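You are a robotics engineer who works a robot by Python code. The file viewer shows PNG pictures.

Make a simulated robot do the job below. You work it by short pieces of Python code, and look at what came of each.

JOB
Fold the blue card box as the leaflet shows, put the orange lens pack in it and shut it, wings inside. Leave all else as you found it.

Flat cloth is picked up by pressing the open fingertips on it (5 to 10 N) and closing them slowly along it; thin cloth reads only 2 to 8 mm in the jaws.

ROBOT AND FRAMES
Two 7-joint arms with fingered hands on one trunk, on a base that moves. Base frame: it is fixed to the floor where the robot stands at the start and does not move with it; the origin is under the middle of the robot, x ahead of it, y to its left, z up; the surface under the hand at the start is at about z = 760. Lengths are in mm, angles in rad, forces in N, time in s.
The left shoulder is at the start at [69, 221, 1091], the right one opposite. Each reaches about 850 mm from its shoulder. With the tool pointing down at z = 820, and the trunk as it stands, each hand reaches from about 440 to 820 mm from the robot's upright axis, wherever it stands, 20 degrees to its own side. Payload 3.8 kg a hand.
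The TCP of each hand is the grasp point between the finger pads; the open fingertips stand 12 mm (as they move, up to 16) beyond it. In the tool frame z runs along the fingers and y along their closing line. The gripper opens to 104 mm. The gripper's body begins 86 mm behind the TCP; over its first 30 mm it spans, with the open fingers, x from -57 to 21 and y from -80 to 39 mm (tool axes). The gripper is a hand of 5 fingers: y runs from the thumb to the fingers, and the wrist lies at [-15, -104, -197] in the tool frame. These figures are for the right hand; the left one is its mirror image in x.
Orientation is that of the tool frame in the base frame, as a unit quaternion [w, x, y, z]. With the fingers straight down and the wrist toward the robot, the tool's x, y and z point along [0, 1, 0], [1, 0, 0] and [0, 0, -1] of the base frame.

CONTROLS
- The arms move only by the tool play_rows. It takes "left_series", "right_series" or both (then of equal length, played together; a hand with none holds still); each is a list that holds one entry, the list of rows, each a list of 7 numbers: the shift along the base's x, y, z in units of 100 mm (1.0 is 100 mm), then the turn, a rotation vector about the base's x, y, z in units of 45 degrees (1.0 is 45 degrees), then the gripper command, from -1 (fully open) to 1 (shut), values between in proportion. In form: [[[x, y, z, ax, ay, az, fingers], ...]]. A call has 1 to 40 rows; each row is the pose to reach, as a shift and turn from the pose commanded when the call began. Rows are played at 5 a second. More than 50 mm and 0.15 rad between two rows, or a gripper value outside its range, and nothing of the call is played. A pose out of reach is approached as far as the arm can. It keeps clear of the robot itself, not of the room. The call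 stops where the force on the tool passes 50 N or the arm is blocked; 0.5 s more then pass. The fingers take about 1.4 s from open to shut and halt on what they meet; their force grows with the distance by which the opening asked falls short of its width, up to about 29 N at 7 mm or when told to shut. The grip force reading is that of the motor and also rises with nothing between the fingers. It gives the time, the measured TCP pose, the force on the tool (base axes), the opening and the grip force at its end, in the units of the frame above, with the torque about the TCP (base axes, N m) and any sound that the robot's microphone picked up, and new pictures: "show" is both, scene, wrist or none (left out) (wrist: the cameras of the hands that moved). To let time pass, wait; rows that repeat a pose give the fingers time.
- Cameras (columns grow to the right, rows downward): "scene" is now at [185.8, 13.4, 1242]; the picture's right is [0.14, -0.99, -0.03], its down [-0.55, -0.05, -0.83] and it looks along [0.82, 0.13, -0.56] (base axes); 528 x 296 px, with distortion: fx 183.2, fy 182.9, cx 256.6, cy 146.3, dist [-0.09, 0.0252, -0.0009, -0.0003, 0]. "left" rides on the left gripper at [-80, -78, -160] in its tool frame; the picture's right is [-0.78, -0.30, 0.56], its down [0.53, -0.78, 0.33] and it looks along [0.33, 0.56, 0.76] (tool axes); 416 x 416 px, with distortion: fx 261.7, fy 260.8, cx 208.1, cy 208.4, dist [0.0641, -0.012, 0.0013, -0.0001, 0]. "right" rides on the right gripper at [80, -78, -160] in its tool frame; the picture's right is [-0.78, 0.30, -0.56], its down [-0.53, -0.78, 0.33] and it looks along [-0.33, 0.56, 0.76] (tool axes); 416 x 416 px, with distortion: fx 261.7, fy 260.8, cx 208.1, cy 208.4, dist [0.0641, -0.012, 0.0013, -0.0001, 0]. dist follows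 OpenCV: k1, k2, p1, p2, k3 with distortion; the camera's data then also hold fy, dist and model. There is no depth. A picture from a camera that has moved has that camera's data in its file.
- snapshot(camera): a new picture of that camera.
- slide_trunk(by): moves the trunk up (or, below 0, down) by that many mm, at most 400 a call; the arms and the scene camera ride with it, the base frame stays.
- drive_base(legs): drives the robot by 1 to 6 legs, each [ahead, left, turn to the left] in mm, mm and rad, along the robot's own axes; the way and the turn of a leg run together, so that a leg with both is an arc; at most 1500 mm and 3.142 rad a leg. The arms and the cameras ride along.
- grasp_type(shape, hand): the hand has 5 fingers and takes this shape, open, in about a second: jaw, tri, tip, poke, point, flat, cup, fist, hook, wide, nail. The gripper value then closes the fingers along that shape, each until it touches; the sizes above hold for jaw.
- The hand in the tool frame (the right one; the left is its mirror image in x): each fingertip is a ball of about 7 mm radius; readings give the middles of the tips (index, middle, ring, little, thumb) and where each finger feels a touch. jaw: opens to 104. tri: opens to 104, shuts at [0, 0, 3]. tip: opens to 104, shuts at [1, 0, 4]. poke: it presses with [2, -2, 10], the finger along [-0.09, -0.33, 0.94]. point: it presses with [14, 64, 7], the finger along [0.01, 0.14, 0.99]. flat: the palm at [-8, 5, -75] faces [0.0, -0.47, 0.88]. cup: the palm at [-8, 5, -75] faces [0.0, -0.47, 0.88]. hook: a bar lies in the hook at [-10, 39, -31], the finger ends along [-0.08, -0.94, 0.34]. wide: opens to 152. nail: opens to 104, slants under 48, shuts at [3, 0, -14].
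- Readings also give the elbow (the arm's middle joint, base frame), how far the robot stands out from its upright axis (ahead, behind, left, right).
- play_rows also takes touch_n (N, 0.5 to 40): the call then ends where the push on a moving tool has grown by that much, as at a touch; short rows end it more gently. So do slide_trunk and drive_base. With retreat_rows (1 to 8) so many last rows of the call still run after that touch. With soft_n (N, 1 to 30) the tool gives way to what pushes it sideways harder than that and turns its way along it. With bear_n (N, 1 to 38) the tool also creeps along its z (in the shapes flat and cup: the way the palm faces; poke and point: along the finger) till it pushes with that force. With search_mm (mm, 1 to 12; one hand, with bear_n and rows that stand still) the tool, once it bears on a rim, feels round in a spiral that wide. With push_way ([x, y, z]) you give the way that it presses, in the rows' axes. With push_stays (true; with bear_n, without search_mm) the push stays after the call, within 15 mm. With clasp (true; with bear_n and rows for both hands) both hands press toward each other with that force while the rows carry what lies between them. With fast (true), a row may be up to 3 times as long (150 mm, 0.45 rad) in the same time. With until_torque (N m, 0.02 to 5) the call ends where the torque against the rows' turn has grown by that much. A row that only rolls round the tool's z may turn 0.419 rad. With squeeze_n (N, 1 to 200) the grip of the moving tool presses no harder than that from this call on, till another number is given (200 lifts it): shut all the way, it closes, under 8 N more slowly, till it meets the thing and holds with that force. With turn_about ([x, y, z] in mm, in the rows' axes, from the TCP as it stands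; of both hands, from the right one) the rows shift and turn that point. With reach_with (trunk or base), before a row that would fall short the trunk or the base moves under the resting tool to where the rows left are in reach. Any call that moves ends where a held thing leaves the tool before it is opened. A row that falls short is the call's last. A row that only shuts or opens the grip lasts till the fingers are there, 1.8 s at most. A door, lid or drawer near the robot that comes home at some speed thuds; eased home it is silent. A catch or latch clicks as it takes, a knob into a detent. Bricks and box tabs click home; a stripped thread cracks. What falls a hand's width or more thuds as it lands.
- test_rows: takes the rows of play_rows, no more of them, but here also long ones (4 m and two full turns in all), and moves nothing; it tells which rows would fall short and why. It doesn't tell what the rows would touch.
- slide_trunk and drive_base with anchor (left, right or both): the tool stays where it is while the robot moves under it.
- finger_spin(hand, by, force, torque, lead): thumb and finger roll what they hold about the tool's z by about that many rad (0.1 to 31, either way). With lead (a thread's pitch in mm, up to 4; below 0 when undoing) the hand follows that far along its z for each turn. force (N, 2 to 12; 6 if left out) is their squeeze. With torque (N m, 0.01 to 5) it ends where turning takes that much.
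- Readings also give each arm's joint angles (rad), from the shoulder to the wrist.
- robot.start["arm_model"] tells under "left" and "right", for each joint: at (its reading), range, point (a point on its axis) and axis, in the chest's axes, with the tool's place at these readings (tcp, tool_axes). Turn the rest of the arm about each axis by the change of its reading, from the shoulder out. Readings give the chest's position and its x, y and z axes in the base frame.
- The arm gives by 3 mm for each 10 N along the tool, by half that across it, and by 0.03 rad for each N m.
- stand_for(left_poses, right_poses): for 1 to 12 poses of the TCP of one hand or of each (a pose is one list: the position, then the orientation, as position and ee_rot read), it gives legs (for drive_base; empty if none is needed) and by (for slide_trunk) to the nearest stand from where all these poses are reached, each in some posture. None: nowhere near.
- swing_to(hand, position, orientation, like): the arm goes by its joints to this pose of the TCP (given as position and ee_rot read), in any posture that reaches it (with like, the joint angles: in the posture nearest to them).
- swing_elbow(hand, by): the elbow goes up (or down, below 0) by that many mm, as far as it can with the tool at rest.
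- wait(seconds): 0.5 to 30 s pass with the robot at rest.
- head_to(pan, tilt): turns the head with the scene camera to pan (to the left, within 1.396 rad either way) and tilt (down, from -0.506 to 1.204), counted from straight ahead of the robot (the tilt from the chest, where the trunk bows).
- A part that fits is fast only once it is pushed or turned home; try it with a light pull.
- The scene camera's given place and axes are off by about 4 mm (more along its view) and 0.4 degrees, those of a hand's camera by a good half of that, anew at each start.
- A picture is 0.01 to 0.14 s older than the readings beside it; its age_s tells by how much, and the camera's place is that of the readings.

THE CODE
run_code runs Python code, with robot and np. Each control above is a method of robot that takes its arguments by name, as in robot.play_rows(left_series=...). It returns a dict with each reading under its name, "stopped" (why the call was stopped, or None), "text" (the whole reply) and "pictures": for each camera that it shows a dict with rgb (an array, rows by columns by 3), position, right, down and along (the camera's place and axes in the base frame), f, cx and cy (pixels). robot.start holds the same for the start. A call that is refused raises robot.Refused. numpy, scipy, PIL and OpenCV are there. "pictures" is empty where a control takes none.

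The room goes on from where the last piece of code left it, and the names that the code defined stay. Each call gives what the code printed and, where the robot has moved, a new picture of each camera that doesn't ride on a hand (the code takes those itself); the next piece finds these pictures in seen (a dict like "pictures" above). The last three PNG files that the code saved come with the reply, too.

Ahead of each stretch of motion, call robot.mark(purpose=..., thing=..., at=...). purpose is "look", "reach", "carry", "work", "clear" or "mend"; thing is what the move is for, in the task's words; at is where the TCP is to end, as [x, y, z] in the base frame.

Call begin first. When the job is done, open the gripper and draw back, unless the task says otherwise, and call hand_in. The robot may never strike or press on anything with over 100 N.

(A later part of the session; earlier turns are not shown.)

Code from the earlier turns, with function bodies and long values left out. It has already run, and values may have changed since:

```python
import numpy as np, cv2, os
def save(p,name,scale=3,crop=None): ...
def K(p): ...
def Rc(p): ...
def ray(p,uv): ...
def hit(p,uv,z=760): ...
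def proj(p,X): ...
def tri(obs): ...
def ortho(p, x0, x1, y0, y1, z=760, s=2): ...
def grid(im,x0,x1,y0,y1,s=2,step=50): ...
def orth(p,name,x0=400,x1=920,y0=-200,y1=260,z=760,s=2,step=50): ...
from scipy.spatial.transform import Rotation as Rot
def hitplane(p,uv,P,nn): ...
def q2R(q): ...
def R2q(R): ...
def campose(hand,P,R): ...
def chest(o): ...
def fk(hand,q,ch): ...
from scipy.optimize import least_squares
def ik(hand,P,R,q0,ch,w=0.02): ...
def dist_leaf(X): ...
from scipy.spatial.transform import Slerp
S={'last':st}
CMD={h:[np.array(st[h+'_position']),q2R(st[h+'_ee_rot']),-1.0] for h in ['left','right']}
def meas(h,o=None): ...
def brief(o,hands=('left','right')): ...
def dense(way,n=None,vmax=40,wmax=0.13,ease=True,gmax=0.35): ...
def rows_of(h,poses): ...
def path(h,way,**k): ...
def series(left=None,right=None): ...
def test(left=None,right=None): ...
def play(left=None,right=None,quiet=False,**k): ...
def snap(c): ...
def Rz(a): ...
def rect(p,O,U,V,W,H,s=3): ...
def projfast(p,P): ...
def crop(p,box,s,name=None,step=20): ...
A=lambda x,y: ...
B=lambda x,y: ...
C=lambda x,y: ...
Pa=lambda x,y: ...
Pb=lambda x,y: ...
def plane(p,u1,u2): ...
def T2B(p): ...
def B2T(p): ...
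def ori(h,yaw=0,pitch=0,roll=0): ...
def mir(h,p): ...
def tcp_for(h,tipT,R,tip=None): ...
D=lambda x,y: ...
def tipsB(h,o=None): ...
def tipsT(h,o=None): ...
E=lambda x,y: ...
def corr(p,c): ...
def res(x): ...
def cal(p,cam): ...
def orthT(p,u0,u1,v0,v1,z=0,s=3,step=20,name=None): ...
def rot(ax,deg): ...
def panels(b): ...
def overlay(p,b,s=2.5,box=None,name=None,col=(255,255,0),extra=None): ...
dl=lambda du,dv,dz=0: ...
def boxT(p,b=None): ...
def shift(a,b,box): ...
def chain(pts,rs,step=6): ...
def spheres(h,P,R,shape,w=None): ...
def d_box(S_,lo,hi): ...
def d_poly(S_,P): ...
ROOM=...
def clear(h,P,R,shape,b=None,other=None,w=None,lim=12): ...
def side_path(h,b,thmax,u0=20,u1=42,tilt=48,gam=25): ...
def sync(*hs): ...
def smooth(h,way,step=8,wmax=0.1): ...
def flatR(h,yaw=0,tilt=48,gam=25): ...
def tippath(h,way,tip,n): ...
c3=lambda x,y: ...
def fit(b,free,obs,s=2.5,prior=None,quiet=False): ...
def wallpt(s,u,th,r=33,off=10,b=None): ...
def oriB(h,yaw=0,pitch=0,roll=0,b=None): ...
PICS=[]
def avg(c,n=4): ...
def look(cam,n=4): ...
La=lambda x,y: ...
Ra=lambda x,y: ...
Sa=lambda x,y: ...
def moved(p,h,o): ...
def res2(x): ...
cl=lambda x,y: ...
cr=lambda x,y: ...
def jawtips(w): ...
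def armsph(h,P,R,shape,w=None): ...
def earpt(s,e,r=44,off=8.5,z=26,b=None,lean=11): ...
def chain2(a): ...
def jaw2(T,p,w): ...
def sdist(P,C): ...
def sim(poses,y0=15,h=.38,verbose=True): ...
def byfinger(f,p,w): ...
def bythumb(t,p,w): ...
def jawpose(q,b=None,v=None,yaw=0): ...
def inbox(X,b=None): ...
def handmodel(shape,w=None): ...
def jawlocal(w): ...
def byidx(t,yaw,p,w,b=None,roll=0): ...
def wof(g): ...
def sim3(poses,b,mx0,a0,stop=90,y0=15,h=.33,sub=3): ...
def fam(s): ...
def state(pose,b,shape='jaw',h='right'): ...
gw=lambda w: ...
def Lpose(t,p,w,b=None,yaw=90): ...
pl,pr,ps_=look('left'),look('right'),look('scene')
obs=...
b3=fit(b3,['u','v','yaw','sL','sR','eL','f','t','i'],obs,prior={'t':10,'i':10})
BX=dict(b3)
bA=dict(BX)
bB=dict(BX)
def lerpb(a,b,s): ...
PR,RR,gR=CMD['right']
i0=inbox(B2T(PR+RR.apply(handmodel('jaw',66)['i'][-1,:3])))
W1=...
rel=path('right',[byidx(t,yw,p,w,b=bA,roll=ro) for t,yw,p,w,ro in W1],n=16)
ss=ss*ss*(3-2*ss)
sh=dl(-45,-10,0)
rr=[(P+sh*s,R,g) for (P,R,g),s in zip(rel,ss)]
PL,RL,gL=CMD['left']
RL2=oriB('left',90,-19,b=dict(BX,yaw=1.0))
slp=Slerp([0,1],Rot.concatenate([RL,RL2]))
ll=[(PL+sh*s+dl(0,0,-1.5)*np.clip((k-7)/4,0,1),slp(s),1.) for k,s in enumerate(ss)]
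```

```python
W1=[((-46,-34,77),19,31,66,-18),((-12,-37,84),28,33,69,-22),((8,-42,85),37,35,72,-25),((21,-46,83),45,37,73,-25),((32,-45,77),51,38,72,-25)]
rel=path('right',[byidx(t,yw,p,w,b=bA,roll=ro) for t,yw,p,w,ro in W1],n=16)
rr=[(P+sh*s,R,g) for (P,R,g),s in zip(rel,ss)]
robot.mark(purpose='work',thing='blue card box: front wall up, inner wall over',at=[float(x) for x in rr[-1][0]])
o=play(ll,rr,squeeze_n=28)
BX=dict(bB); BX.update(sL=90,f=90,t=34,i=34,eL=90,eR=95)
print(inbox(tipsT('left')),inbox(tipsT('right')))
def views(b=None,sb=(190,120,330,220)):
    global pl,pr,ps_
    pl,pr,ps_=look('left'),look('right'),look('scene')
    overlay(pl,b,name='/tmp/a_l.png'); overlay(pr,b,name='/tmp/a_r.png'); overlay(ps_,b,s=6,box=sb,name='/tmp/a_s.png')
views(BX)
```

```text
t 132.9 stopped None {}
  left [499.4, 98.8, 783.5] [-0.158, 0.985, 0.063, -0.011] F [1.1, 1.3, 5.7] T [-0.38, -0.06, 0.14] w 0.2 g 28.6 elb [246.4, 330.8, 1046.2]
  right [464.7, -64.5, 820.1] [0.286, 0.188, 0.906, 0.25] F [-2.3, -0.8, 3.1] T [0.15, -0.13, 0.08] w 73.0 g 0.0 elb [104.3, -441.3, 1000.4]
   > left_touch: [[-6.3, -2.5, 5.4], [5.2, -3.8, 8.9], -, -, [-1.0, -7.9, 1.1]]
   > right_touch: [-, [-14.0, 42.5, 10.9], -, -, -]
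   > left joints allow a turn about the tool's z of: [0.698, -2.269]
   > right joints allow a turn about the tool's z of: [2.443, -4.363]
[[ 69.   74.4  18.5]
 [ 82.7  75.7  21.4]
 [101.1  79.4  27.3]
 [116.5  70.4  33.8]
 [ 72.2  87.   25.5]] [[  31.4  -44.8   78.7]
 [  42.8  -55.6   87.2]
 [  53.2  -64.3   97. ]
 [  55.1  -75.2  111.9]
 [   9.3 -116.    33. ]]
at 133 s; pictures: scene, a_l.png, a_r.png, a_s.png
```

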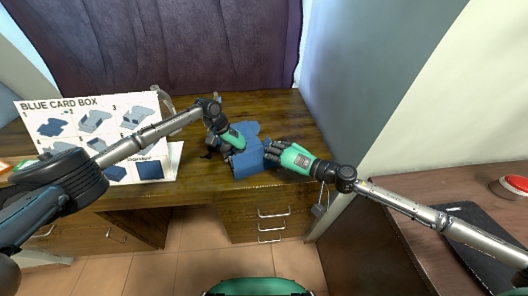

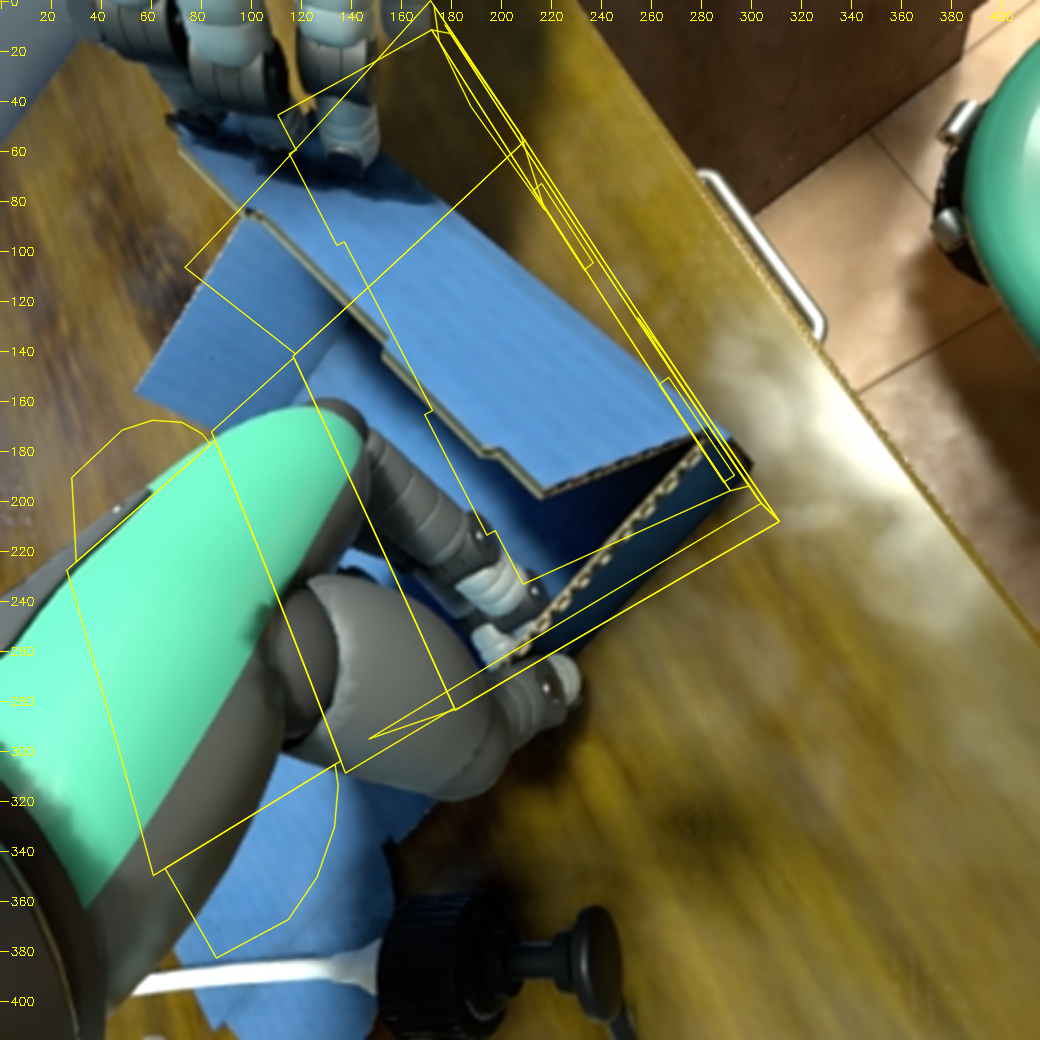

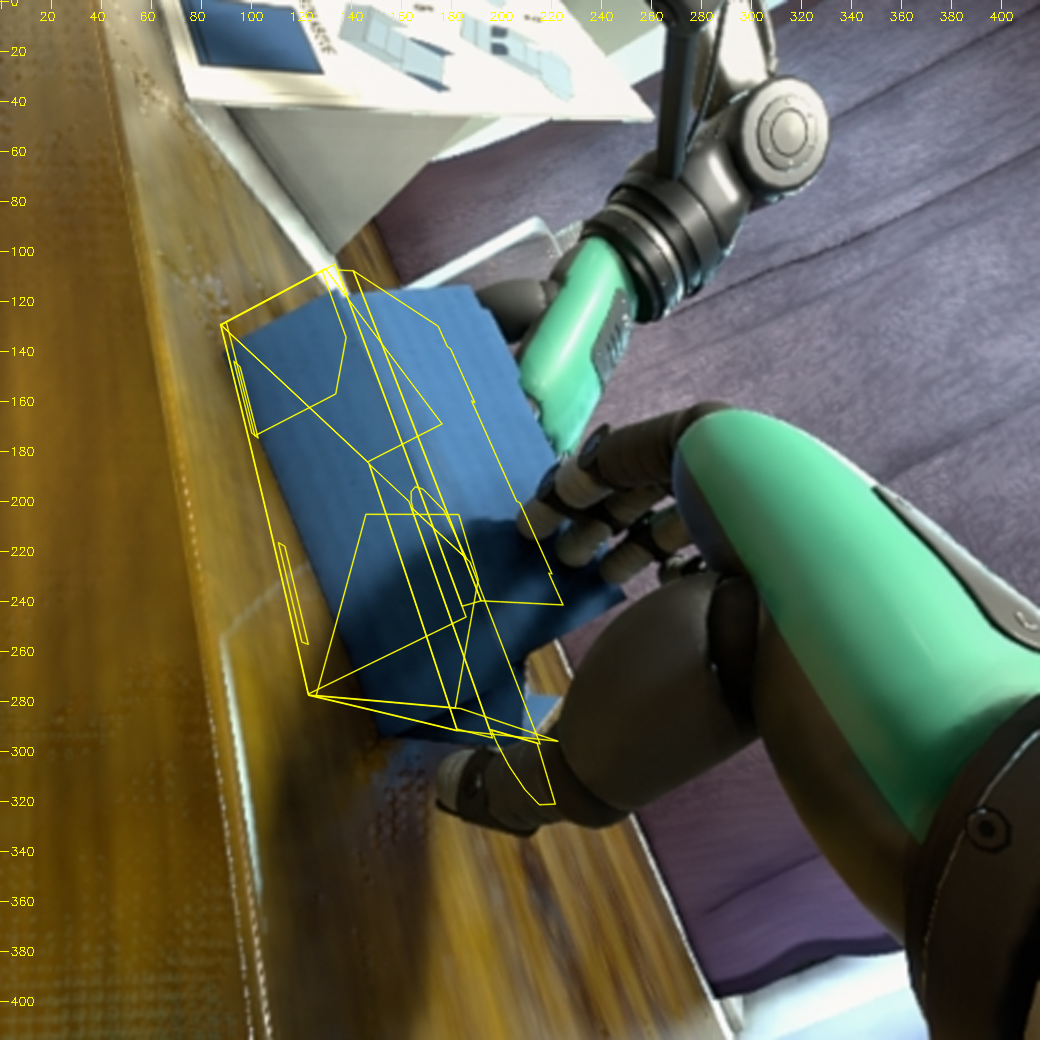

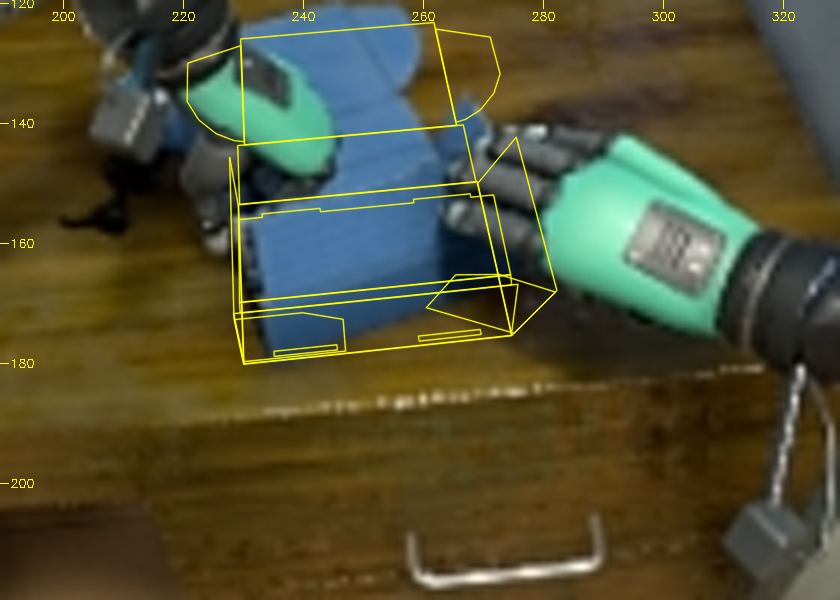

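```python
obs=[(pl,'sR',2,(135,390)),(pl,'i',2,(541,494)),(pl,'i',3,(497,452)),(pl,'i',5,(383,355)),(pl,'i',8,(247,213)),(pl,'i',11,(168,118)),(pl,'sL',3,(708,440)),(pl,'f',1,(753,465)),(pl,'l',2,(178,948)),(pl,'l',1,(385,845)),
(pr,'f',1,(226,348)),(pr,'f',0,(380,735)),(pr,'i',2,(470,287)),(pr,'i',11,(625,597)),(pr,'f',2,(325,291))]
obs=[x for x in obs if x[1]!='l']
b4=dict(BX); b4.update(yaw=15,u=50,v=0)
b4=fit(b4,['u','v','yaw','sL','sR','f','t','i'],obs,prior={'t':10,'i':10,'sR':5})
overlay(pl,b4,name='/tmp/a_l.png'); overlay(pr,b4,name='/tmp/a_r.png'); overlay(ps_,b4,s=6,box=(190,110,330,210),name='/tmp/a_s.png')
print(inbox(tipsT('left'),b4),inbox(tipsT('right'),b4)); print(panels(b4)['wL'].round())
print('collar',B2T(hit(pl,np.array([450,975])/2.5,779)),'head',B2T(hit(pl,np.array([595,962])/2.5,775)))
for t_,c_,q_ in PICS[-9:]:
    if c_=='left': print(t_)
```

```text
{'u': 51.9, 'v': 1.1, 'yaw': 16.2, 'sL': 96.1, 'sR': 59.9, 'eL': 90, 'eR': 95, 'f': 86.1, 't': 21.6, 'i': 21.5} res [-0.6, 0.0, 0.3, 1.9, -1.0, -0.3, 0.3, -1.5, 0.6, 0.3, -2.3, -0.4, 1.1, -2.0, -0.5, 5.2, 0.1, 0.7, 0.4, -0.4, -1.2, -0.2, -1.1, 0.9, 5.7, -3.1]
[[ 70.   69.6  18.5]
 [ 83.5  67.2  21.4]
 [102.2  65.9  27.3]
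 [114.7  53.1  33.8]
 [ 76.4  80.9  25.5]] [[  2.  -35.4  78.7]
 [ 10.2 -48.8  87.2]
 [ 17.9 -60.   97. ]
 [ 16.8 -70.9 111.9]
 [-38.2 -98.1  33. ]]
[[200. 120.   2.]
 [294. 147.   2.]
 [270. 180.   2.]
 [231. 169.   2.]
 [215. 156.   2.]
 [204. 141.   2.]
 [200. 127.   2.]]
collar [175.9015456  158.37245727  19.        ] head [132.73118047 169.40304005  15.        ]
125.3
129.1
132.9
at 133 s; pictures: a_l.png, a_r.png, a_s.png
```

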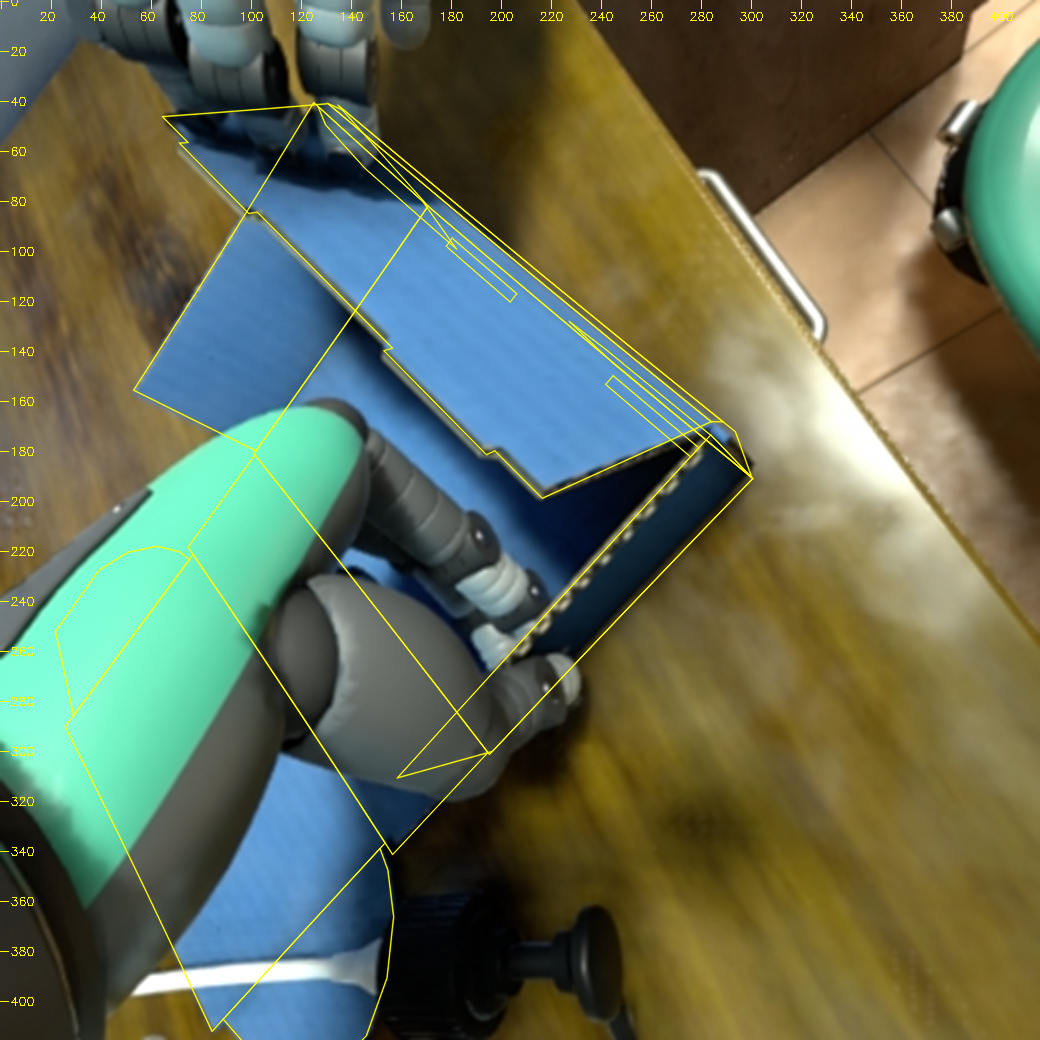

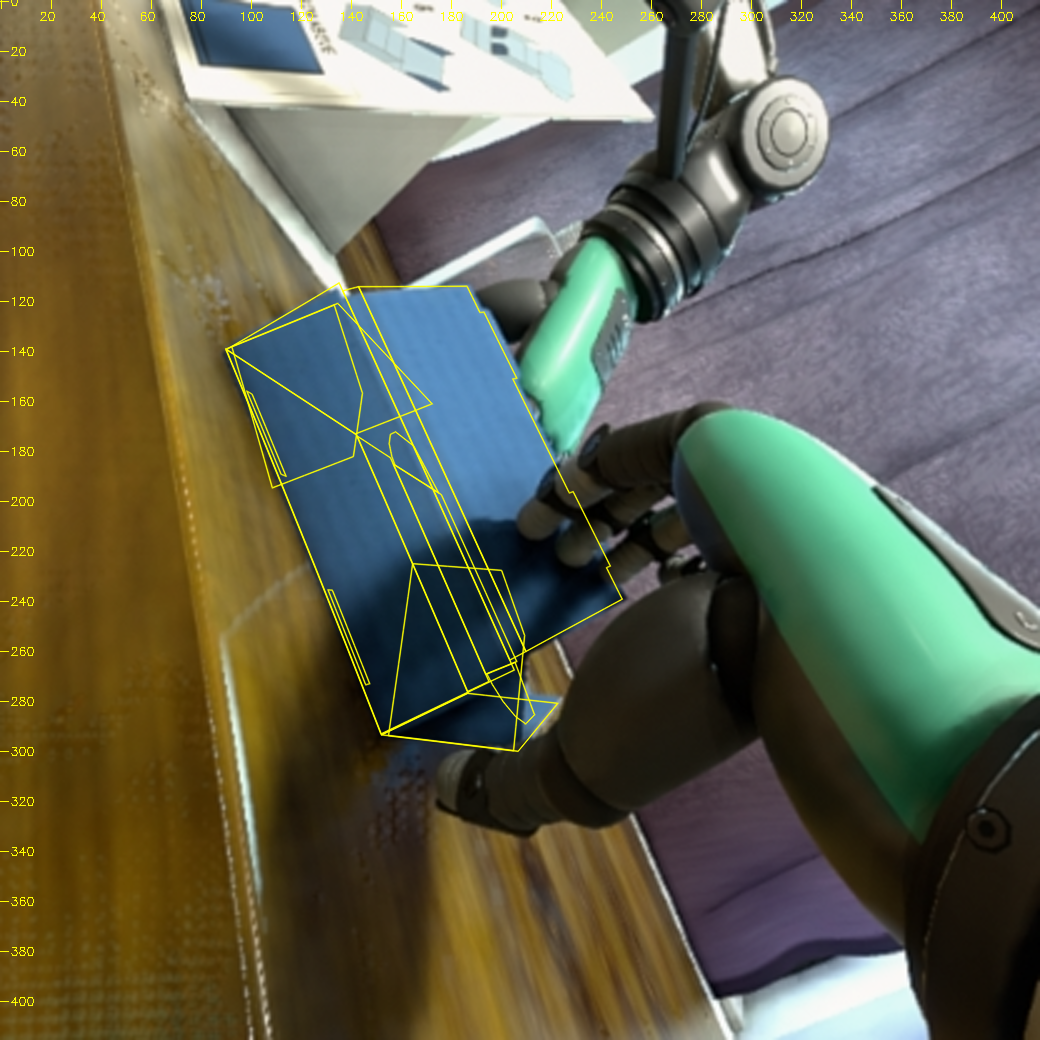

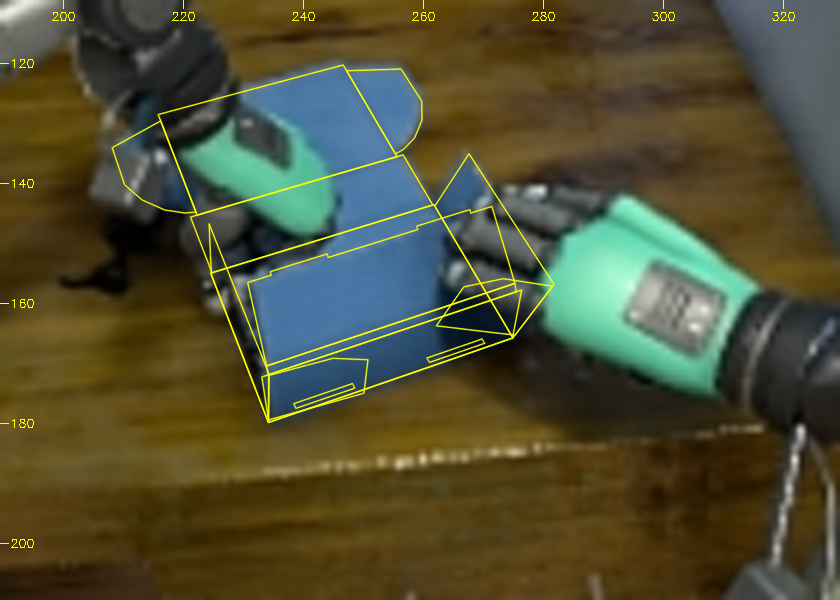

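```python
BX=dict(b4); BX['sL']=92
piv=np.array([74.,76.,0]); pivT=boxT(piv,BX)
def bat(yaw):
    b=dict(BX,yaw=yaw); d=pivT-rot([0,0,1],yaw)@piv; b.update(u=d[0],v=d[1]); return b
print(bat(1))
def fam(s):
    if s<1: return dict(f=57+31*s,t=7+13*s,i=7+13*s)
    return dict(f=88,t=20+70*(s-1),i=20+70*(s-1))
print(state(tuple(CMD['right']),BX)[0])
def bythumb3(t,yaw,p,w,b=None,roll=0):
    R=oriB('right',yaw,p,roll,b=b); tip=handmodel('jaw',w)['t'][-1,:3]
    return (T2B(boxT(t,b))-R.apply(tip),R,gw(w))
Ls=armsph('left',*meas('left'),'jaw',3)
for yaw in (55,62,70):
  for ro in (-25,-35,-45):
    for p,w in ((38,74),(42,80),(36,90)):
        ps=bythumb3((9,-113,34),yaw,p,w,BX,ro); sp=armsph('right',ps[0],ps[1],'jaw',w)
        tx,bb=state(ps,BX)
        print(yaw,ro,p,w,tx.split('|')[0],'idx',inbox(sp['i'][-1,:3]),'wall',round(min(d_box(v,*ROOM['wall']) for v in sp.values())),'tab',round(min(d_box(v,*ROOM['table']) for v in sp.values())),'camz',sp['cam'][0,:3].round())
```

```text
{'u': np.float64(29.096062128772942), 'v': np.float64(17.4477590501059), 'yaw': 1, 'sL': 92, 'sR': 59.9, 'eL': 90, 'eR': 95, 'f': 86.1, 't': 21.6, 'i': 21.5}
f88 psi129 by m[-1] r=27 v=-48 others i:2 r:1 l:13 | thumb [-37.1 -97.2  33.4] sR 63
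55 -25 38 74 f88 psi153 by i[-1] r=32 v=-40 others m:0 r:8 l:26  idx [ 26.4 -40.2  78.7] wall -4 tab 27 camz [ -69. -197.   99.]
55 -25 42 80 f88 psi143 by m[-1] r=50 v=-46 others i:1 r:9 l:27  idx [ 23.8 -37.5  86.6] wall -11 tab 27 camz [ -68. -203.   91.]
55 -25 36 90 f88 psi149 by i[-1] r=41 v=-26 others m:2 r:14 l:31  idx [ 32.5 -26.4  85. ] wall 8 tab 27 camz [ -69. -186.  107.]
55 -35 38 74 f88 psi159 by i[-1] r=23 v=-36 others m:5 r:13 l:30  idx [ 20.4 -36.   73.3] wall 3 tab 27 camz [ -78. -194.   76.]
55 -35 42 80 f88 psi142 by i[-1] r=26 v=-32 others m:1 r:6 l:23  idx [ 16.7 -32.5  80.4] wall -4 tab 27 camz [ -75. -200.   70.]
55 -35 36 90 f88 psi153 by i[-1] r=31 v=-22 others m:4 r:13 l:31  idx [ 25.7 -21.6  78.9] wall 15 tab 27 camz [ -80. -182.   84.]
55 -45 38 74 f88 psi173 by i[-1] r=14 v=-32 others m:11 r:23 l:42  idx [ 15.3 -32.4  66.6] wall 10 tab 27 camz [ -83. -192.   53.]
55 -45 42 80 f88 psi148 by i[-1] r=16 v=-28 others m:4 r:12 l:29  idx [ 10.6 -28.3  72.8] wall 2 tab 27 camz [ -79. -199.   47.]
55 -45 36 90 f88 psi162 by i[-1] r=22 v=-18 others m:8 r:19 l:37  idx [ 19.8 -17.5  71.5] wall 23 tab 27 camz [ -86. -180.   59.]
62 -25 38 74 f88 psi148 by m[-1] r=40 v=-46 others i:1 r:3 l:21  idx [ 17.4 -38.6  78.7] wall -14 tab 27 camz [ -57. -216.   99.]
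62 -25 42 80 f88 psi136 by m[-1] r=45 v=-44 others i:3 r:4 l:21  idx [ 14.5 -36.3  86.6] wall -18 tab 27 camz [ -54. -222.   91.]
62 -25 36 90 f88 psi143 by m[-1] r=48 v=-31 others i:1 r:8 l:25  idx [ 21.8 -24.2  85. ] wall -4 tab 27 camz [ -58. -205.  107.]
62 -35 38 74 f88 psi148 by i[-1] r=17 v=-35 others m:1 r:6 l:22  idx [ 11.  -35.1  73.3] wall -7 tab 27 camz [ -66. -214.   76.]
62 -35 42 80 f88 psi132 by m[-1] r=36 v=-39 others i:2 r:1 l:17  idx [  6.8 -32.2  80.4] wall -13 tab 27 camz [ -62. -220.   70.]
62 -35 36 90 f88 psi141 by m[-1] r=40 v=-27 others i:-1 r:4 l:22  idx [ 14.4 -20.2  78.9] wall 5 tab 27 camz [ -69. -203.   84.]
62 -45 38 74 f88 psi164 by i[-1] r=6 v=-32 others m:9 r:20 l:38  idx [  5.4 -32.2  66.6] wall -2 tab 27 camz [ -71. -213.   53.]
62 -45 42 80 f88 psi128 by m[-1] r=28 v=-34 others i:1 r:2 l:15  idx [  0.3 -28.7  72.8] wall -9 tab 27 camz [ -67. -219.   47.]
62 -45 36 90 f88 psi148 by i[-1] r=13 v=-17 others m:4 r:12 l:28  idx [  8.  -16.9  71.5] wall 10 tab 27 camz [ -75. -201.   59.]
70 -25 38 74 f88 psi139 by r[-1] r=49 v=-50 others i:4 m:-0 l:14  idx [  7.  -38.1  78.7] wall -23 tab 27 camz [ -40. -236.   99.]
70 -25 42 80 f88 psi129 by r[-1] r=54 v=-48 others i:7 m:1 l:16  idx [  3.8 -36.3  86.6] wall -26 tab 27 camz [ -37. -241.   91.]
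70 -25 36 90 f88 psi135 by m[-1] r=41 v=-28 others i:5 r:1 l:19  idx [  9.3 -23.3  85. ] wall -15 tab 27 camz [ -43. -225.  107.]
70 -35 38 74 f88 psi134 by m[-1] r=27 v=-40 others i:3 r:0 l:12  idx [  0.1 -35.6  73.3] wall -19 tab 27 camz [ -49. -235.   76.]
70 -35 42 80 f86 psi125 by r[-1] r=47 v=-44 others i:7 m:1 l:13  idx [ -4.4 -33.3  80.4] wall -23 tab 27 camz [ -45. -240.   70.]
70 -35 36 90 f88 psi129 by r[-1] r=48 v=-31 others i:4 m:0 l:15  idx [  1.5 -20.4  78.9] wall -10 tab 27 camz [ -54. -224.   84.]
70 -45 38 74 f88 psi127 by m[-1] r=20 v=-38 others i:2 r:2 l:13  idx [ -5.8 -33.5  66.6] wall -14 tab 27 camz [ -54. -235.   53.]
70 -45 42 80 f83 psi119 by r[-1] r=41 v=-40 others i:5 m:1 l:11  idx [-11.4 -30.7  72.8] wall -20 tab 27 camz [ -49. -240.   47.]
70 -45 36 90 f86 psi125 by m[-1] r=25 v=-22 others i:2 r:1 l:13  idx [ -5.3 -17.9  71.5] wall -3 tab 27 camz [ -60. -224.   59.]
at 133 s; pictures: none, as the robot has not moved
```

```python
for yaw in (58,64,70):
  for ro in (-25,-32,-40):
    for p,w in ((27,102),(31,102)):
        ps=bythumb3((10,-112,34),yaw,p,w,BX,ro); sp=armsph('right',ps[0],ps[1],'jaw',w)
        tx,bb=state(ps,BX)
        print(yaw,ro,p,w,tx.split('|')[0],'idx',inbox(sp['i'][-1,:3]),'wall',round(min(d_box(v,*ROOM['wall']) for v in sp.values())),clear('right',ps[0],ps[1],'jaw',None,Ls,w))
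o=S['last']; print(o['right_fingertips'],o['right_elbow'],o['right_joint angles'])
ps=tuple(CMD['right']); sp=armsph('right',ps[0],ps[1],'jaw',73); print({k:round(d_box(v,*ROOM['wall'])) for k,v in sp.items()})
```

```text
58 -25 27 102 f88 psi163 by i[-1] r=44 v=-10 others m:8 r:20 l:38  idx [ 42.1 -10.2  77.2] wall 24 
58 -25 31 102 f88 psi155 by i[-1] r=44 v=-12 others m:7 r:19 l:36  idx [ 37.5 -11.8  83.6] wall 17 
58 -32 27 102 f88 psi166 by i[-1] r=39 v=-8 others m:6 r:19 l:37  idx [37.8 -7.5 73.6] wall 34 
58 -32 31 102 f88 psi156 by i[-1] r=37 v=-9 others m:4 r:16 l:34  idx [32.6 -8.7 79.6] wall 26 
58 -40 27 102 f88 psi173 by i[-1] r=32 v=-5 others m:9 r:22 l:41  idx [33.4 -4.7 68.8] wall 47 
58 -40 31 102 f88 psi162 by i[-1] r=30 v=-6 others m:7 r:18 l:36  idx [27.5 -5.5 74.2] wall 35 
64 -25 27 102 f88 psi159 by i[-1] r=35 v=-7 others m:2 r:14 l:32  idx [31.3 -7.4 77.2] wall 14 
64 -25 31 102 f88 psi148 by i[-1] r=36 v=-9 others m:0 r:11 l:29  idx [26.9 -9.4 83.6] wall 7 
64 -32 27 102 f88 psi162 by i[-1] r=29 v=-5 others m:4 r:14 l:32  idx [26.7 -5.1 73.6] wall 23 
64 -32 31 102 f88 psi148 by i[-1] r=29 v=-7 others m:0 r:9 l:27  idx [21.7 -6.9 79.6] wall 14 
64 -40 27 102 f88 psi170 by i[-1] r=22 v=-3 others m:9 r:20 l:39  idx [22.  -2.9 68.8] wall 34 
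64 -40 31 102 f88 psi152 by i[-1] r=21 v=-4 others m:4 r:11 l:29  idx [16.3 -4.3 74.2] wall 24 
70 -25 27 102 f88 psi152 by m[-1] r=42 v=-11 others i:0 r:7 l:24  idx [20.2 -5.7 77.2] wall 6 
70 -25 31 102 f88 psi142 by m[-1] r=44 v=-14 others i:3 r:6 l:23  idx [16.1 -8.2 83.6] wall -1 
70 -32 27 102 f88 psi153 by i[-1] r=20 v=-4 others m:2 r:7 l:25  idx [15.5 -4.  73.6] wall 12 
70 -32 31 102 f88 psi139 by m[-1] r=38 v=-11 others i:2 r:3 l:20  idx [10.6 -6.2 79.6] wall 4 
70 -40 27 102 f88 psi162 by i[-1] r=12 v=-2 others m:6 r:16 l:33  idx [10.6 -2.2 68.8] wall 20 
70 -40 31 102 f88 psi135 by m[-1] r=31 v=-9 others i:0 r:2 l:18  idx [ 5.  -4.2 74.2] wall 11 
[[6.0, 43.1, 4.2], [-11.8, 42.8, 2.7], [-28.2, 44.6, 0.1], [-42.1, 45.1, -12.2], [0.1, -44.2, 3.2]] [104.3, -441.3, 1000.4] [0.567, 0.927, -1.019, 1.852, -0.843, 0.077, 1.248]
{'palm': 126, 'wrist': 45, 'cam': 125, 'i': 221, 'm': 216, 'r': 201, 'l': 183, 't': 172, 'fore': 74}
at 133 s; pictures: none, as the robot has not moved
```

```python
rr=path('right',[byidx((7,-20,81),43,34,90,roll=-28),byidx((18,-10,81),53,31,102,roll=-31),bythumb3((10,-114,34),60,30,102,BX,-32)],n=12)
PL,RL,gL=CMD['left']; ll=[(PL+dl(0,0,-4)*min(1,(k+1)/3),RL,1.) for k in range(12)]
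for x in rr[1::2]:
    tx,bb=state(x,BX); sp=armsph('right',x[0],x[1],'jaw',wof(x[2]))
    print(tx,'wall',round(min(d_box(v,*ROOM['wall']) for v in sp.values())),'t-sR',round(d_poly(sp['t'],panels(BX)['sR']),1),clear('right',x[0],x[1],'jaw',None,Ls,wof(x[2])))
test(ll,rr);
```

```text
f88 psi131 by m[-1] r=30 v=-42 others i:2 r:1 l:14 | thumb [-36.3 -98.9  33.6] sR 63 wall 42 t-sR 28.4 
f88 psi131 by m[-1] r=34 v=-31 others i:2 r:0 l:15 | thumb [ -34.7 -102.    34.3] sR 63 wall 39 t-sR 27.0 
f88 psi136 by m[-1] r=38 v=-25 others i:1 r:2 l:18 | thumb [ -25.5 -105.9   34.4] sR 63 wall 33 t-sR 18.7 
f88 psi142 by m[-1] r=42 v=-20 others i:0 r:5 l:23 | thumb [ -15.6 -109.9   34.7] sR 63 wall 31 t-sR 11.0 
f88 psi152 by i[-1] r=31 v=-10 others m:2 r:11 l:29 | thumb [  -0.2 -112.6   34.3] sR 63 wall 29 t-sR 1.4 
f88 psi157 by i[-1] r=35 v=-10 others m:4 r:15 l:33 | thumb [  10. -114.   34.] sR 63 wall 23 t-sR 1.1 
every row is in reach
left fingertips at the last pose, as now bent (base frame): [[495.0, 98.0, 774.0], [509.0, 101.0, 776.0], [526.0, 106.0, 782.0], [542.0, 98.0, 789.0], [497.0, 110.0, 780.0]]
right fingertips at the last pose, as now bent (base frame): [[490.0, -4.0, 831.0], [504.0, -7.0, 841.0], [516.0, -9.0, 853.0], [522.0, -16.0, 871.0], [507.0, -83.0, 798.0]]
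at 133 s; pictures: scene
```

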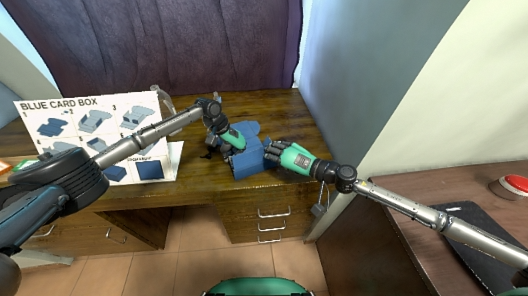

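```python
rr=path('right',[byidx((7,-22,81),43,34,90,roll=-28),byidx((18,-14,81),53,31,102,roll=-31),bythumb3((10,-118,34),60,30,102,BX,-32)],n=12)
robot.mark(purpose='work',thing='blue card box: roll inner wall over, thumb round the right side wall',at=[float(x) for x in rr[-1][0]])
o=play(ll,rr)
BX.update(f=88,t=34,i=34)
print(inbox(tipsT('left')),inbox(tipsT('right')))
views(BX,(190,110,330,210))
```

```text
t 135.8 stopped None {}
  left [499.7, 98.5, 783.4] [-0.158, 0.985, 0.064, -0.009] F [-0.2, 2.4, 10.7] T [-0.31, -0.14, 0.12] w 0.2 g 27.5 elb [247.3, 329.4, 1045.3]
  right [500.4, -47.9, 820.5] [0.283, -0.009, 0.93, 0.236] F [-2.5, -1.8, 1.1] T [0.14, -0.06, 0.13] w 96.6 g 0.0 elb [158.3, -407.6, 1001.3]
   > left_touch: [[-7.5, -2.7, 5.7], [6.1, -4.8, 8.5], -, -, [-0.1, -8.3, -0.4]]
   > right_touch: [[5.6, 57.1, 8.0], [-7.3, 54.6, 7.1], -, -, -]
   > left joints allow a turn about the tool's z of: [0.698, -2.269]
   > right joints allow a turn about the tool's z of: [3.491, -4.014]
[[ 69.7  70.3  19.3]
 [ 85.5  68.2  21.5]
 [102.5  65.6  27.3]
 [114.9  52.7  33.8]
 [ 76.4  81.9  25.5]] [[  29.6  -12.2   81.1]
 [  42.9  -21.    89.6]
 [  52.1  -26.9   99.9]
 [  51.1  -39.8  121.3]
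 [   9.9 -117.8   33.6]]
at 136 s; pictures: scene, a_l.png, a_r.png, a_s.png
```

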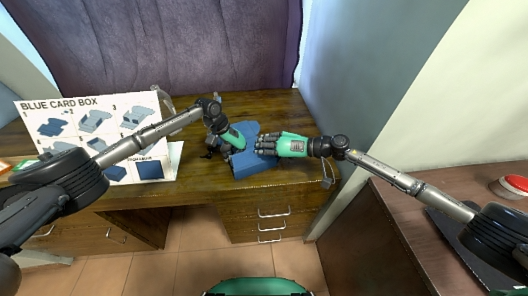

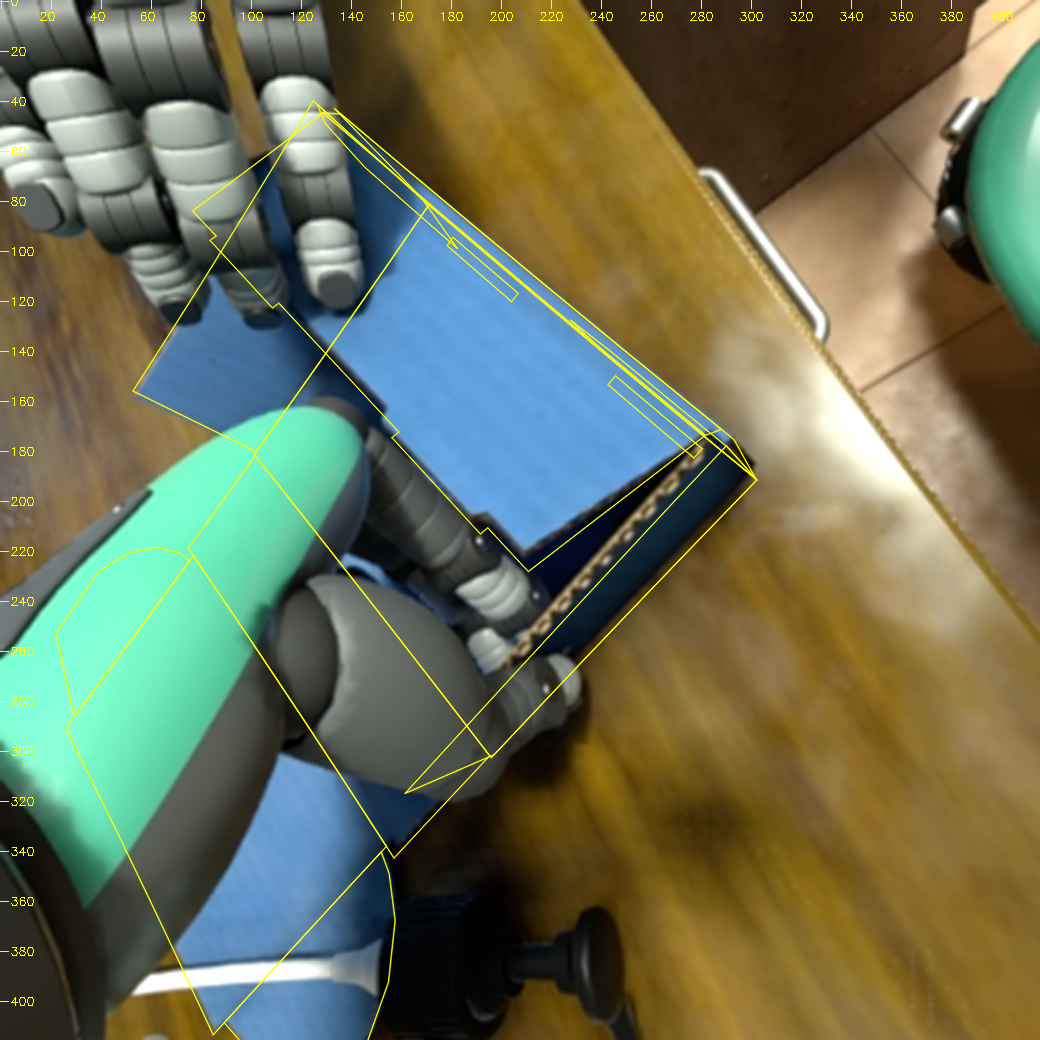

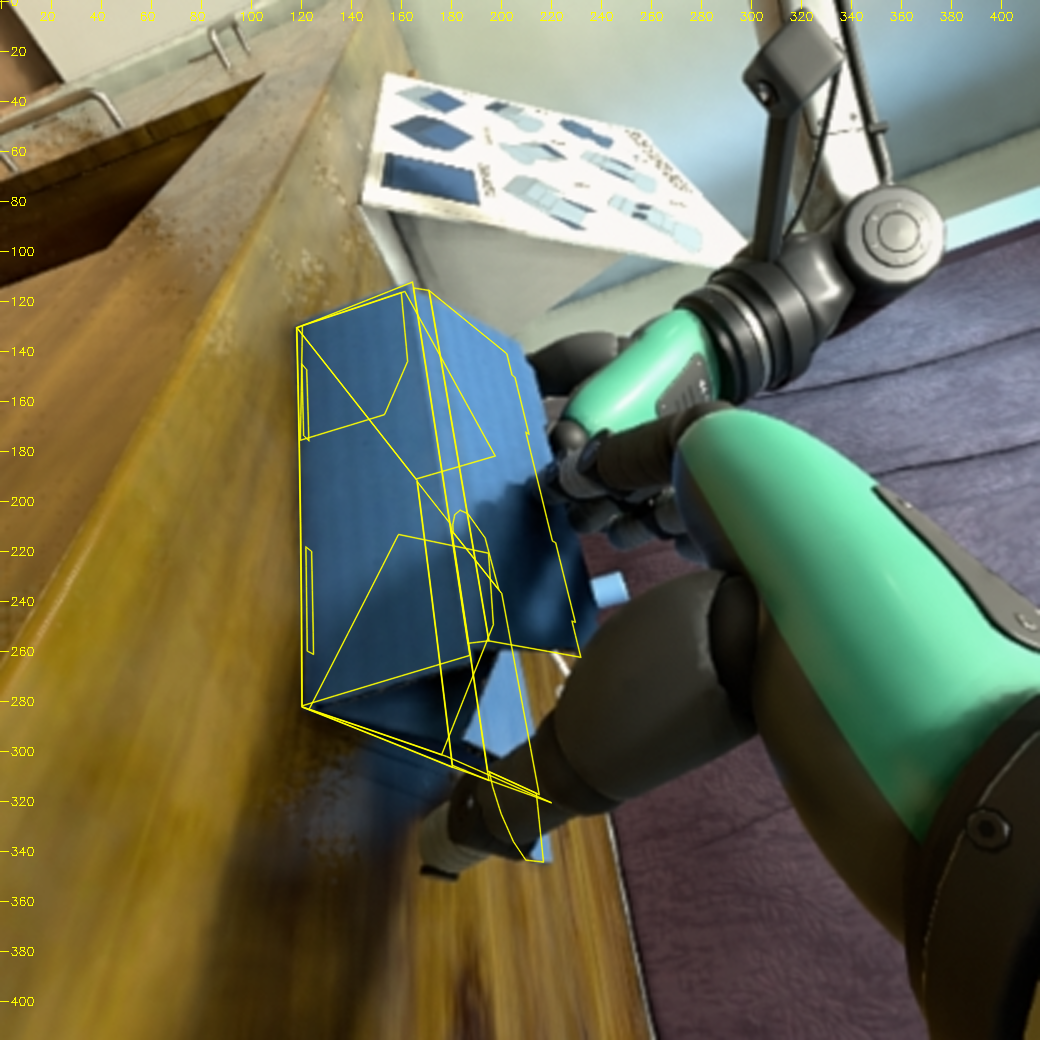

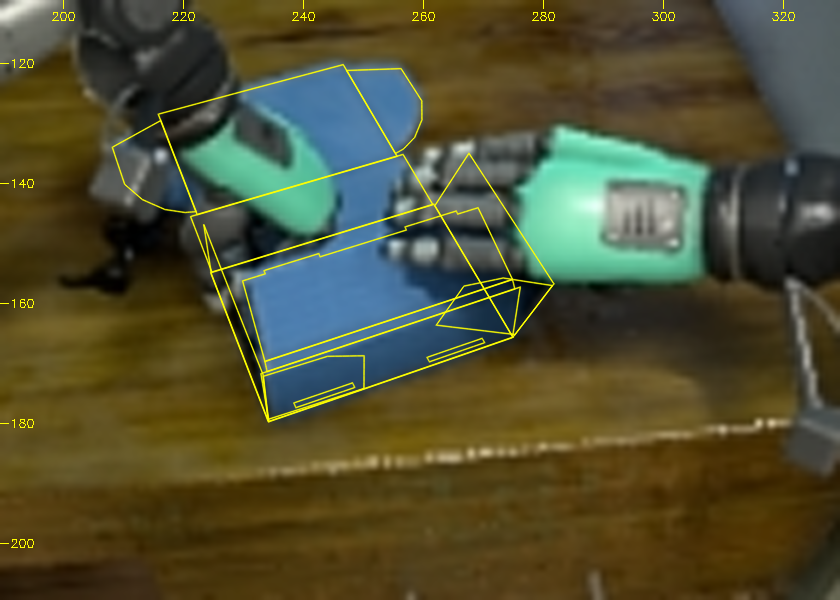

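```python
def by2(I,Tm,roll,b=None,quiet=False):
    def f(x):
        m=handmodel('jaw',x[2]); R=oriB('right',x[0],x[1],roll,b=b)
        return R.apply(m['i'][-1,:3]-m['t'][-1,:3])-(T2B(boxT(I,b))-T2B(boxT(Tm,b)))
    x=least_squares(f,[30,10,60]).x
    if not quiet: print(I,Tm,'yaw,pitch,w',x.round(1))
    return byidx(I,x[0],x[1],x[2],b=b,roll=roll)
BX.update(sL=94)
way=[by2((32,-4,79),(13,-96,34),-31),by2((33,0,76),(15,-88,33),-30),by2((37,0,64),(15,-88,31),-22),by2((38,-1,53),(14,-88,30),-14)]
rr=path('right',way,n=13)
Ls=armsph('left',*meas('left'),'jaw',3)
for x in rr[::2]:
    tx,bb=state(x,BX); sp=armsph('right',x[0],x[1],'jaw',wof(x[2]))
    print(tx,'wall',round(min(d_box(v,*ROOM['wall']) for v in sp.values())),clear('right',x[0],x[1],'jaw',bb,Ls,wof(x[2])))
test(None,rr);
```

```text
(32, -4, 79) (13, -96, 34) yaw,pitch,w [57.1 33.7 91. ]
(33, 0, 76) (15, -88, 33) yaw,pitch,w [57.7 33.4 86.4]
(37, 0, 64) (15, -88, 31) yaw,pitch,w [63.4 24.3 83.3]
(38, -1, 53) (14, -88, 30) yaw,pitch,w [67.  16.9 79.9]
f88 psi156 by i[-1] r=35 v=-12 others m:3 r:14 l:32 | thumb [  10.7 -113.1   33.9] sR 63 wall 22 i-i:-0.9 t-sR:2.2 m-i:2.9 t-eR:3.6
f88 psi159 by i[-1] r=36 v=-2 others m:4 r:16 l:33 | thumb [ 14.2 -91.3  33.4] sR 87 wall 33 i-i:-0.8 t-sR:-0.4 t-eR:0.6 t-f:2.4 m-i:3.6 t-t:5.6
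f88 psi169 by i[-1] r=35 v=0 others m:5 r:17 l:34 | thumb [ 14.9 -88.   32.2] sR 91 wall 32 i-i:-0.3 t-f:-0.2 t-sR:-0.2 t-eR:1.2 t-t:2.7 t-i:2.9 m-i:5.0
f88 psi177 by i[-1] r=34 v=0 others m:6 r:18 l:36 | thumb [ 14.9 -88.   31.4] sR 91 wall 30 t-sR:-0.4 i-i:-0.3 t-f:0.4 t-eR:1.7 t-i:2.7 t-t:2.7 m-i:6.0
f88 psi185 by i[-1] r=34 v=-0 others m:7 r:20 l:38 | thumb [ 14.7 -88.   30.7] sR 91 wall 29 t-sR:-0.5 i-i:-0.1 t-f:1.0 t-eR:2.3 t-i:2.5 t-t:2.6 m-other_m:21.6
f88 psi192 by i[-1] r=34 v=-1 others m:7 r:20 l:38 | thumb [ 14.2 -88.   30.3] sR 91 wall 28 t-sR:-0.7 i-i:-0.6 t-f:1.8 t-i:2.4 t-t:2.6 t-eR:2.8 r-other_m:22.1
f88 psi198 by i[-1] r=34 v=-1 others m:8 r:22 l:40 | thumb [ 14. -88.  30.] sR 91 wall 28 t-sR:-0.8 i-i:-0.1 t-f:2.3 t-i:2.3 t-t:2.7 t-eR:3.1 r-other_m:21.9
every row is in reach
right fingertips at the last pose, as now bent (base frame): [[491.0, 31.0, 817.0], [509.0, 30.0, 820.0], [522.0, 30.0, 828.0], [533.0, 22.0, 849.0], [503.0, -81.0, 787.0]]
at 136 s; pictures: scene
```

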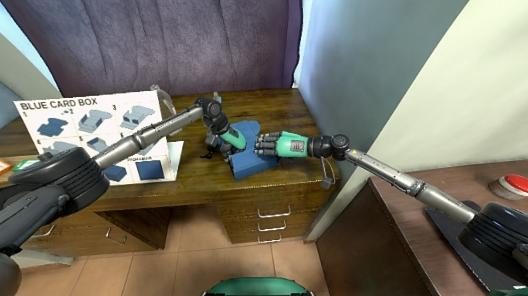

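```python
way=[by2((32,-4,79),(15,-97,34),-31),by2((33,0,76),(18,-89.5,33),-30),by2((37,-2,64),(18,-89.5,29),-26),by2((38,-4,53),(17,-90,25),-22)]
rr=path('right',way,n=13)
for x in rr[2::3]:
    tx,bb=state(x,BX); sp=armsph('right',x[0],x[1],'jaw',wof(x[2]))
    print(tx,'wall',round(min(d_box(v,*ROOM['wall']) for v in sp.values())),clear('right',x[0],x[1],'jaw',bb,Ls,wof(x[2])))
robot.mark(purpose='work',thing='blue card box: right side upright, inner wall over the ears',at=[float(x) for x in rr[-1][0]])
o=play(None,rr); brief(o,['left'])
BX.update(f=88,t=53,i=53,sR=88,eR=90)
print(inbox(tipsT('left')),inbox(tipsT('right')))
views(BX,(190,110,330,210))
```

```text
(32, -4, 79) (15, -97, 34) yaw,pitch,w [58.5 33.5 91.5]
(33, 0, 76) (18, -89.5, 33) yaw,pitch,w [60.  33.1 87.2]
(37, -2, 64) (18, -89.5, 29) yaw,pitch,w [62.4 27.  82.9]
(38, -4, 53) (17, -90, 25) yaw,pitch,w [64.7 21.7 79.6]
f88 psi156 by i[-1] r=36 v=-5 others m:3 r:15 l:33 | thumb [ 14.3 -99.8  34. ] sR 77 wall 27 i-i:-0.8 t-sR:-0.1 t-eR:1.4 m-i:3.2
f88 psi169 by i[-1] r=35 v=-1 others m:5 r:18 l:35 | thumb [ 17.9 -89.5  31.4] sR 89 wall 29 i-i:-0.6 t-sR:-0.3 t-f:2.0 t-eR:2.4 t-t:4.8 t-i:4.9 m-i:5.0
f88 psi183 by i[-1] r=34 v=-2 others m:7 r:20 l:38 | thumb [ 17.8 -89.6  28.4] sR 89 wall 30 i-i:-0.6 t-sR:-0.4 t-eR:1.8 t-f:1.9 t-t:4.1 t-i:4.2 m-other_m:23.4
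f88 psi195 by i[-1] r=34 v=-4 others m:9 r:22 l:41 | thumb [ 17.1 -90.   25.4] sR 89 wall 29 i-i:-0.8 t-sR:-0.5 t-eR:1.5 t-f:1.6 t-t:4.0 t-i:4.1
t 138.8 stopped None {}
  right [500.2, -27.2, 805.7] [0.193, -0.01, 0.964, 0.183] F [0.9, 0.7, 4.3] T [0.22, 0.03, -0.11] w 79.9 g 0.2 elb [196.3, -390.2, 1026.3]
   > left_touch: [[-7.3, -2.0, 5.4], [6.6, -4.5, 7.8], -, -, [-0.1, -9.1, 0.4]]
   > right_touch: [[9.0, 51.1, 10.7], -, -, -, -]
   > right joints allow a turn about the tool's z of: [0.524, -4.363]
t 138.8 stopped None {}
  left [501.3, 101.0, 783.8] [-0.158, 0.985, 0.064, -0.007] F [0.9, 5.7, 12.1] T [-0.32, -0.19, 0.1] w 0.2 g 27.6 elb [247.2, 332.2, 1042.8]
   > left_touch: [[-7.3, -2.0, 5.4], [6.6, -4.5, 7.8], -, -, [-0.1, -9.1, 0.4]]
   > right_touch: [[9.0, 51.1, 10.7], -, -, -, -]
   > right joints allow a turn about the tool's z of: [0.524, -4.363]
[[ 72.1  71.9  19.7]
 [ 86.4  68.8  22.5]
 [104.8  67.2  27.8]
 [117.2  54.5  34.4]
 [ 80.6  83.1  24.7]] [[ 38.1  -1.   56.9]
 [ 52.2  -9.1  62.6]
 [ 64.3 -15.8  72.6]
 [ 70.6 -24.   91.4]
 [ 16.5 -90.   25.7]]
at 139 s; pictures: scene, a_l.png, a_r.png, a_s.png
```

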